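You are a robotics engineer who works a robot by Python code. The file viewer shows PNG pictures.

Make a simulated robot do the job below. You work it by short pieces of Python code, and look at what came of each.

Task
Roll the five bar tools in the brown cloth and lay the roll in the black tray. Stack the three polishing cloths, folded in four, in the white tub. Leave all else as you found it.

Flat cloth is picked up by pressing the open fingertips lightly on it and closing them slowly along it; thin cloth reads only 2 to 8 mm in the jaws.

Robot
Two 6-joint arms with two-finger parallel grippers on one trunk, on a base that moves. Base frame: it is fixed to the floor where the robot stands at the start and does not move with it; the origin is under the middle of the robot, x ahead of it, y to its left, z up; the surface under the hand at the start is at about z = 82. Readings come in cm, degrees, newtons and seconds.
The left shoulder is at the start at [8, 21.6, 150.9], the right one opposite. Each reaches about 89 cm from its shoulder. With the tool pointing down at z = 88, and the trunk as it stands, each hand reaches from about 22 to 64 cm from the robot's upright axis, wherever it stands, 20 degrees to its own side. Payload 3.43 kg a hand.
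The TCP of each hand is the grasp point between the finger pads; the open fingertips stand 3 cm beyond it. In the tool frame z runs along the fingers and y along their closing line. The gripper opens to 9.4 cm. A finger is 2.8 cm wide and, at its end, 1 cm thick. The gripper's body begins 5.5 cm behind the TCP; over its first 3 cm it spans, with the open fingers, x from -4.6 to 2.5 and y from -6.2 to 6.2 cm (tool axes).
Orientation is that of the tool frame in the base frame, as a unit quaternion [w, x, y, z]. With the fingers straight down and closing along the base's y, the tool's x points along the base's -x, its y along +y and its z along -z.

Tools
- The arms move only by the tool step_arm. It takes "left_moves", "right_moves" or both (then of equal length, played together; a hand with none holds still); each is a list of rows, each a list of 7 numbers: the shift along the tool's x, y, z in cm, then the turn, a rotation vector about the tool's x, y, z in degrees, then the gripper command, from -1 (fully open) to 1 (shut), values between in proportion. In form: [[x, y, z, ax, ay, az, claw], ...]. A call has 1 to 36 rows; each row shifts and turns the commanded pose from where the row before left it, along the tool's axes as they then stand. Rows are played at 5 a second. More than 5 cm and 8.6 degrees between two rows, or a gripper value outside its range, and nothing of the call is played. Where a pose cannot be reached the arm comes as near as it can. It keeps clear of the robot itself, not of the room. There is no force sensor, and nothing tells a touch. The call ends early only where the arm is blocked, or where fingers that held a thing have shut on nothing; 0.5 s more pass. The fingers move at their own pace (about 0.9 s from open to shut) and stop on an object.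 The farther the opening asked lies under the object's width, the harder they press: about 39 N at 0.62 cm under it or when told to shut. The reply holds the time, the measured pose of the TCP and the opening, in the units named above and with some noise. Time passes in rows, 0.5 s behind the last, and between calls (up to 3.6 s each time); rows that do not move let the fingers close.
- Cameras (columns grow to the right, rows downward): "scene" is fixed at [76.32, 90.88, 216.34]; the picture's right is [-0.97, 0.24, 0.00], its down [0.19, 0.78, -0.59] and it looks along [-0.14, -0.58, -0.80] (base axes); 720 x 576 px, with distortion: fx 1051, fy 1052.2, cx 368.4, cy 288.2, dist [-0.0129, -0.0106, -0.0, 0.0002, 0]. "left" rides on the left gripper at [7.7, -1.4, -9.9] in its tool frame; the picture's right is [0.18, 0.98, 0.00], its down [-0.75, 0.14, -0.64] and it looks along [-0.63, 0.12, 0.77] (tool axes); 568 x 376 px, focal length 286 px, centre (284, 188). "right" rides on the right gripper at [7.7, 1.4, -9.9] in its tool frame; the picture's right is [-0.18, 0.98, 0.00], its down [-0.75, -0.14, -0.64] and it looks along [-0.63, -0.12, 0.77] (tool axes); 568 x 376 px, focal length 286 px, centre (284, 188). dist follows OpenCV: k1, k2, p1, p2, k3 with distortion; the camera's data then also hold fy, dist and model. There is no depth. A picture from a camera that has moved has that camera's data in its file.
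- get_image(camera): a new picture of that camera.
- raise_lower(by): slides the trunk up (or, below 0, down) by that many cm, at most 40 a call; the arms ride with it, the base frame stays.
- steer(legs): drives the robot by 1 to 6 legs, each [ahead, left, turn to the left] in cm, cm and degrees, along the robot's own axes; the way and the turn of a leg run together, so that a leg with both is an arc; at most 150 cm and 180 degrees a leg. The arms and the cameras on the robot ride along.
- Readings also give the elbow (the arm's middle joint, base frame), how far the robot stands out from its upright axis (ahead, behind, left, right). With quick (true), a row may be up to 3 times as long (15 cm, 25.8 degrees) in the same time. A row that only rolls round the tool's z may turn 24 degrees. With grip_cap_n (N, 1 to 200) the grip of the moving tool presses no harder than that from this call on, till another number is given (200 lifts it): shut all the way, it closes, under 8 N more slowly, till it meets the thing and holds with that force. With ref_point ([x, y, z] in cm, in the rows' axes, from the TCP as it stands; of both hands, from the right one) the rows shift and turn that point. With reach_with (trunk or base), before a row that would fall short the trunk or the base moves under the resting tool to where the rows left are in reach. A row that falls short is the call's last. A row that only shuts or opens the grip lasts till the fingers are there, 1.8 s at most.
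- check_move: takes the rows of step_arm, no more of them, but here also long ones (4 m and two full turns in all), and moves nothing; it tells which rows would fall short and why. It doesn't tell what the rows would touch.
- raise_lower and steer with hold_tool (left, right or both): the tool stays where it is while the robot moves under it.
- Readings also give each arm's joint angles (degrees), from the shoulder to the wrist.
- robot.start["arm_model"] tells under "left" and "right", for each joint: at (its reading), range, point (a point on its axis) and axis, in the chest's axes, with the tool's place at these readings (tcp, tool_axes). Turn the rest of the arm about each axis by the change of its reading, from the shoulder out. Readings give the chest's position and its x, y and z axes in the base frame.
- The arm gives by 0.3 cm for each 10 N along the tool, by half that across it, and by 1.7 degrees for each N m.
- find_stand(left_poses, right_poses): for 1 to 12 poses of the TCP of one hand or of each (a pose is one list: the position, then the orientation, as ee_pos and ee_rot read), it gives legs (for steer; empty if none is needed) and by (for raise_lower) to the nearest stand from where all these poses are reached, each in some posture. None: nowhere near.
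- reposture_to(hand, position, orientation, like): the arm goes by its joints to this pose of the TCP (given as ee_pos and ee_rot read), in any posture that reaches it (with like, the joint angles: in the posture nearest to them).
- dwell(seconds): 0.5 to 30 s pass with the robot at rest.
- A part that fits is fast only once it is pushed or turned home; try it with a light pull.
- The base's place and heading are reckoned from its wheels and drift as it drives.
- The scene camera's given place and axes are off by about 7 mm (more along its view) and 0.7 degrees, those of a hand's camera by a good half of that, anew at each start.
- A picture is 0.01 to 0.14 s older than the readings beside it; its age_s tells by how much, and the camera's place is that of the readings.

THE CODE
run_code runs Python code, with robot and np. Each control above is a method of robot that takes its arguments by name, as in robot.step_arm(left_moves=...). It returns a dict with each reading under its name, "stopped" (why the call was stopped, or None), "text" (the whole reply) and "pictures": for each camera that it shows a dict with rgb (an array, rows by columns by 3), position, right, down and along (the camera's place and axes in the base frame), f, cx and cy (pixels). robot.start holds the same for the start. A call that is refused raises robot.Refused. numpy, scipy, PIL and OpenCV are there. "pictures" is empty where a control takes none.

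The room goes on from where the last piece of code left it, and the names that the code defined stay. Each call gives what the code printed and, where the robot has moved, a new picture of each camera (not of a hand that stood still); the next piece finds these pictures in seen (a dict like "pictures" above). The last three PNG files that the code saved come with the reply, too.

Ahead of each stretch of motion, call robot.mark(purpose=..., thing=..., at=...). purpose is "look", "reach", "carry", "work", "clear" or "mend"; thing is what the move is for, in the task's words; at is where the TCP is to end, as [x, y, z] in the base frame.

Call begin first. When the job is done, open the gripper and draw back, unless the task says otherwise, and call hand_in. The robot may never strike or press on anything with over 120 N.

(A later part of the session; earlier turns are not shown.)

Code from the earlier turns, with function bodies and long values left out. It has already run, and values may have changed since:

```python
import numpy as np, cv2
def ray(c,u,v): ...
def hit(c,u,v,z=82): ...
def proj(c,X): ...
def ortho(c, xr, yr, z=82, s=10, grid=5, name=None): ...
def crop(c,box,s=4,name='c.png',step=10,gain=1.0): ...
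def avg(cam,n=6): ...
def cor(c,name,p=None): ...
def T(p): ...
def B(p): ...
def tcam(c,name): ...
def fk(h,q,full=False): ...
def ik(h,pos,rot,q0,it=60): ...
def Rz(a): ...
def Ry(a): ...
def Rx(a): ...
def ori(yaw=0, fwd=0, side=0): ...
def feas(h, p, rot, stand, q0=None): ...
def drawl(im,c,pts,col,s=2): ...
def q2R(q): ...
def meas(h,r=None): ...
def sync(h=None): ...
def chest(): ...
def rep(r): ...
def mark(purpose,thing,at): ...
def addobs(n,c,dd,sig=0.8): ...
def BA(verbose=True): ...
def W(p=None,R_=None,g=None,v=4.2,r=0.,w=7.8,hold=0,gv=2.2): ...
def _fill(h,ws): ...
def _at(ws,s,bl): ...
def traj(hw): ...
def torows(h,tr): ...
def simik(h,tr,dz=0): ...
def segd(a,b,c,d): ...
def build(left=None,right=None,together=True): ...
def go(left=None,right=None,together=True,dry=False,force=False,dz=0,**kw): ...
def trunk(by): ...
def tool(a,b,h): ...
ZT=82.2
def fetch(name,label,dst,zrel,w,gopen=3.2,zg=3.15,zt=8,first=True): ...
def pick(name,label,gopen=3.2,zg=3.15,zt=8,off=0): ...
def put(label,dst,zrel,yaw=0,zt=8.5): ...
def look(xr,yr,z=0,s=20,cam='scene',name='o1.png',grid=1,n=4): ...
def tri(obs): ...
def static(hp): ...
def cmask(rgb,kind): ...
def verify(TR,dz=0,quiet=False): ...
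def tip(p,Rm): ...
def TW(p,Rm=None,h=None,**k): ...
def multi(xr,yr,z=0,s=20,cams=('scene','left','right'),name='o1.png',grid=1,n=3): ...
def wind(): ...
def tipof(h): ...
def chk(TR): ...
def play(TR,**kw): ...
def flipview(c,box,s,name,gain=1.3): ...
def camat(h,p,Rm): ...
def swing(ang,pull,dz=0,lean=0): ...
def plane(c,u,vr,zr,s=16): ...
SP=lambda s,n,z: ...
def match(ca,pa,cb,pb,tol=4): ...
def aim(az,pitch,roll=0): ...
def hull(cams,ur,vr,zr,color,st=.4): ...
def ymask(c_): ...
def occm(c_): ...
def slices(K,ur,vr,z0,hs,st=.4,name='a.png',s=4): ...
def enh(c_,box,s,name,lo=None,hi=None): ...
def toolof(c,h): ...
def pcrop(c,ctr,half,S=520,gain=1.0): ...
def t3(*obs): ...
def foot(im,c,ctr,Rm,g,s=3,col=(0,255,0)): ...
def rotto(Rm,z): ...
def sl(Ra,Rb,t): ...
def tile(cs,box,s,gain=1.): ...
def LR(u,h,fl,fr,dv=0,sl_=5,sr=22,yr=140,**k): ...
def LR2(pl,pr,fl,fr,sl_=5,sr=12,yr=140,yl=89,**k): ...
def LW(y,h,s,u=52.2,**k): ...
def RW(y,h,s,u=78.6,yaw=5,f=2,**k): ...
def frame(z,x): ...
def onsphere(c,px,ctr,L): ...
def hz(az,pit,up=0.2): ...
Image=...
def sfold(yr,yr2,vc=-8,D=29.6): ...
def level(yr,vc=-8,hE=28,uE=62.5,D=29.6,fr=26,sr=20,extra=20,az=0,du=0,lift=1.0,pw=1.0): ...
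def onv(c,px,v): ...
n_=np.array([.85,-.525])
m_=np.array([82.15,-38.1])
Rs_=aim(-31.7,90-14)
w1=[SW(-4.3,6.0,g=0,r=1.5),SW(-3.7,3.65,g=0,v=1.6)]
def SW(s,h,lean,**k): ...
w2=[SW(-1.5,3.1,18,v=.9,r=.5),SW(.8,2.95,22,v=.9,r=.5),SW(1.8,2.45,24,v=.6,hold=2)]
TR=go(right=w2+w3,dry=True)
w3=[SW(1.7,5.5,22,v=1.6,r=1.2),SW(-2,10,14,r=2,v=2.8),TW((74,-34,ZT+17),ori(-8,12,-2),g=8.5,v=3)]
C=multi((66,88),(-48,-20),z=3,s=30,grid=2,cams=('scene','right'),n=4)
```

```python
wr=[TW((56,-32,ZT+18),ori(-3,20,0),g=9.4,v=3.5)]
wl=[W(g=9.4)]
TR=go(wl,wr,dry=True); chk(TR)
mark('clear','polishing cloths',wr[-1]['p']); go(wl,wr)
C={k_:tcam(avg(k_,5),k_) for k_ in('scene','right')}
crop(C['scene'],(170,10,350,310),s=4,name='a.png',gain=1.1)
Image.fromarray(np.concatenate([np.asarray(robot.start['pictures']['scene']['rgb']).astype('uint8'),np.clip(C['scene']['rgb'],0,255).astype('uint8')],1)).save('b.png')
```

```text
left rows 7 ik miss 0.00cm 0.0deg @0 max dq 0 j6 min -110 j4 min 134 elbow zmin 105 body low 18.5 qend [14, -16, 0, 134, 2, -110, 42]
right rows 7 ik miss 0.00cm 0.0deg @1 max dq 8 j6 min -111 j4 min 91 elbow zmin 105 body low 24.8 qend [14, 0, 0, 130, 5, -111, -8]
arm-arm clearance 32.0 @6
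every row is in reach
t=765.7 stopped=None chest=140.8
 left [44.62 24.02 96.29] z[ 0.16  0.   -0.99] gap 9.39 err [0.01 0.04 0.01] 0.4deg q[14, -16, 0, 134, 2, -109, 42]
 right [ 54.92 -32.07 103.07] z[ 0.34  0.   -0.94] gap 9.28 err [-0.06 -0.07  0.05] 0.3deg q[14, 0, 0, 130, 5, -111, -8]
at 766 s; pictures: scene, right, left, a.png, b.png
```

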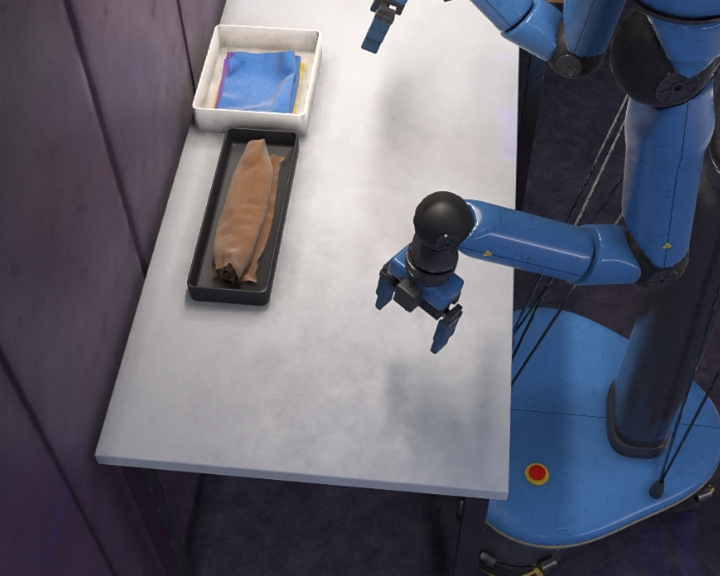

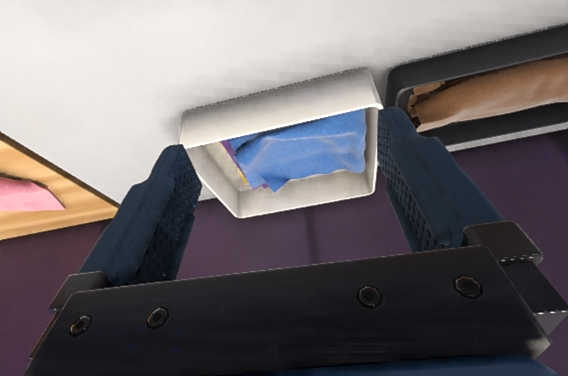

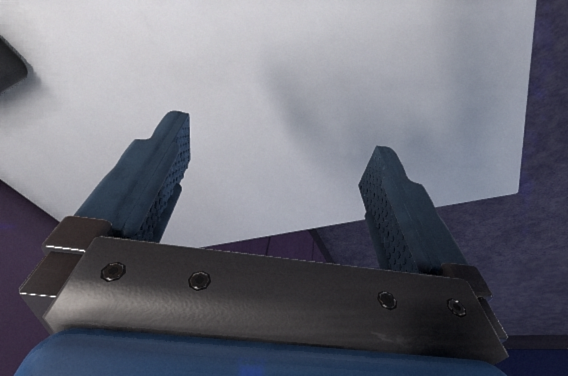

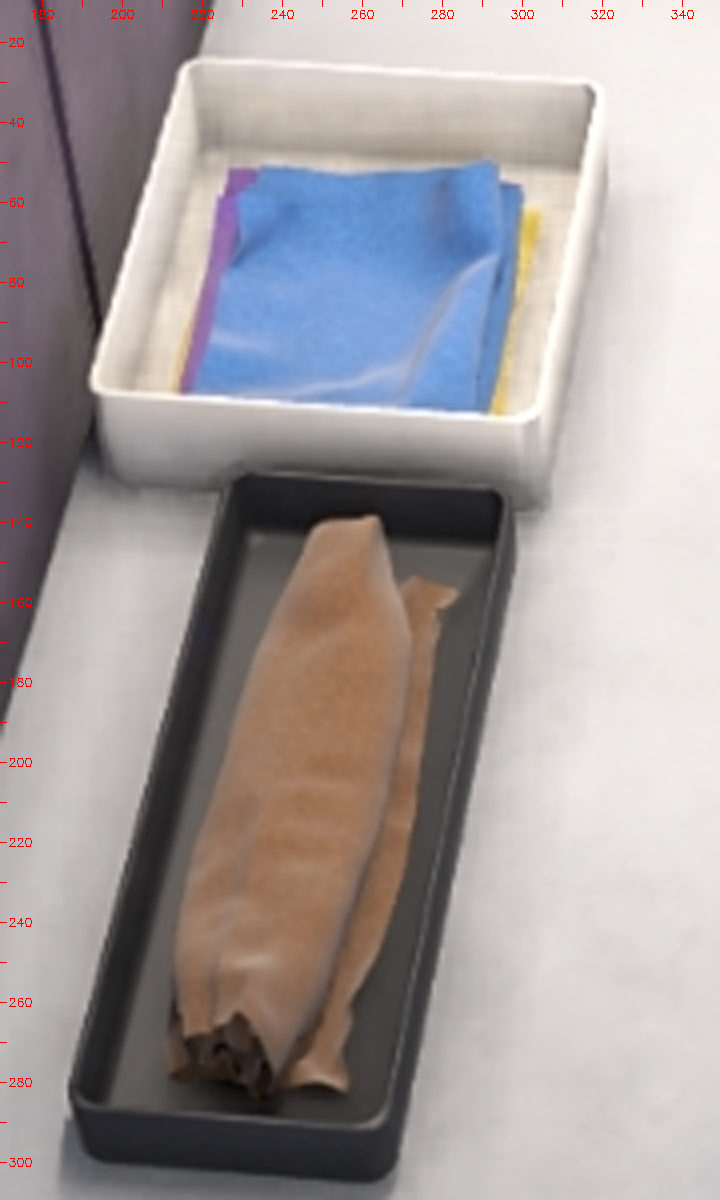

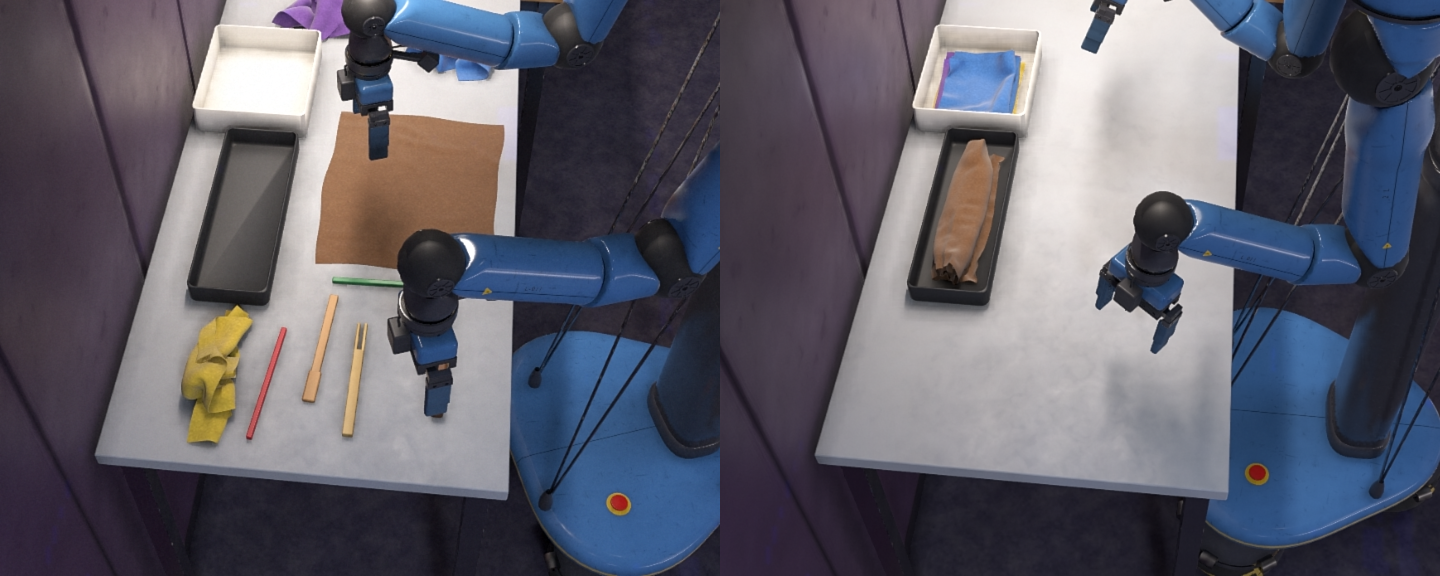

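Request:
hand_in()

```text
Handed in.
```

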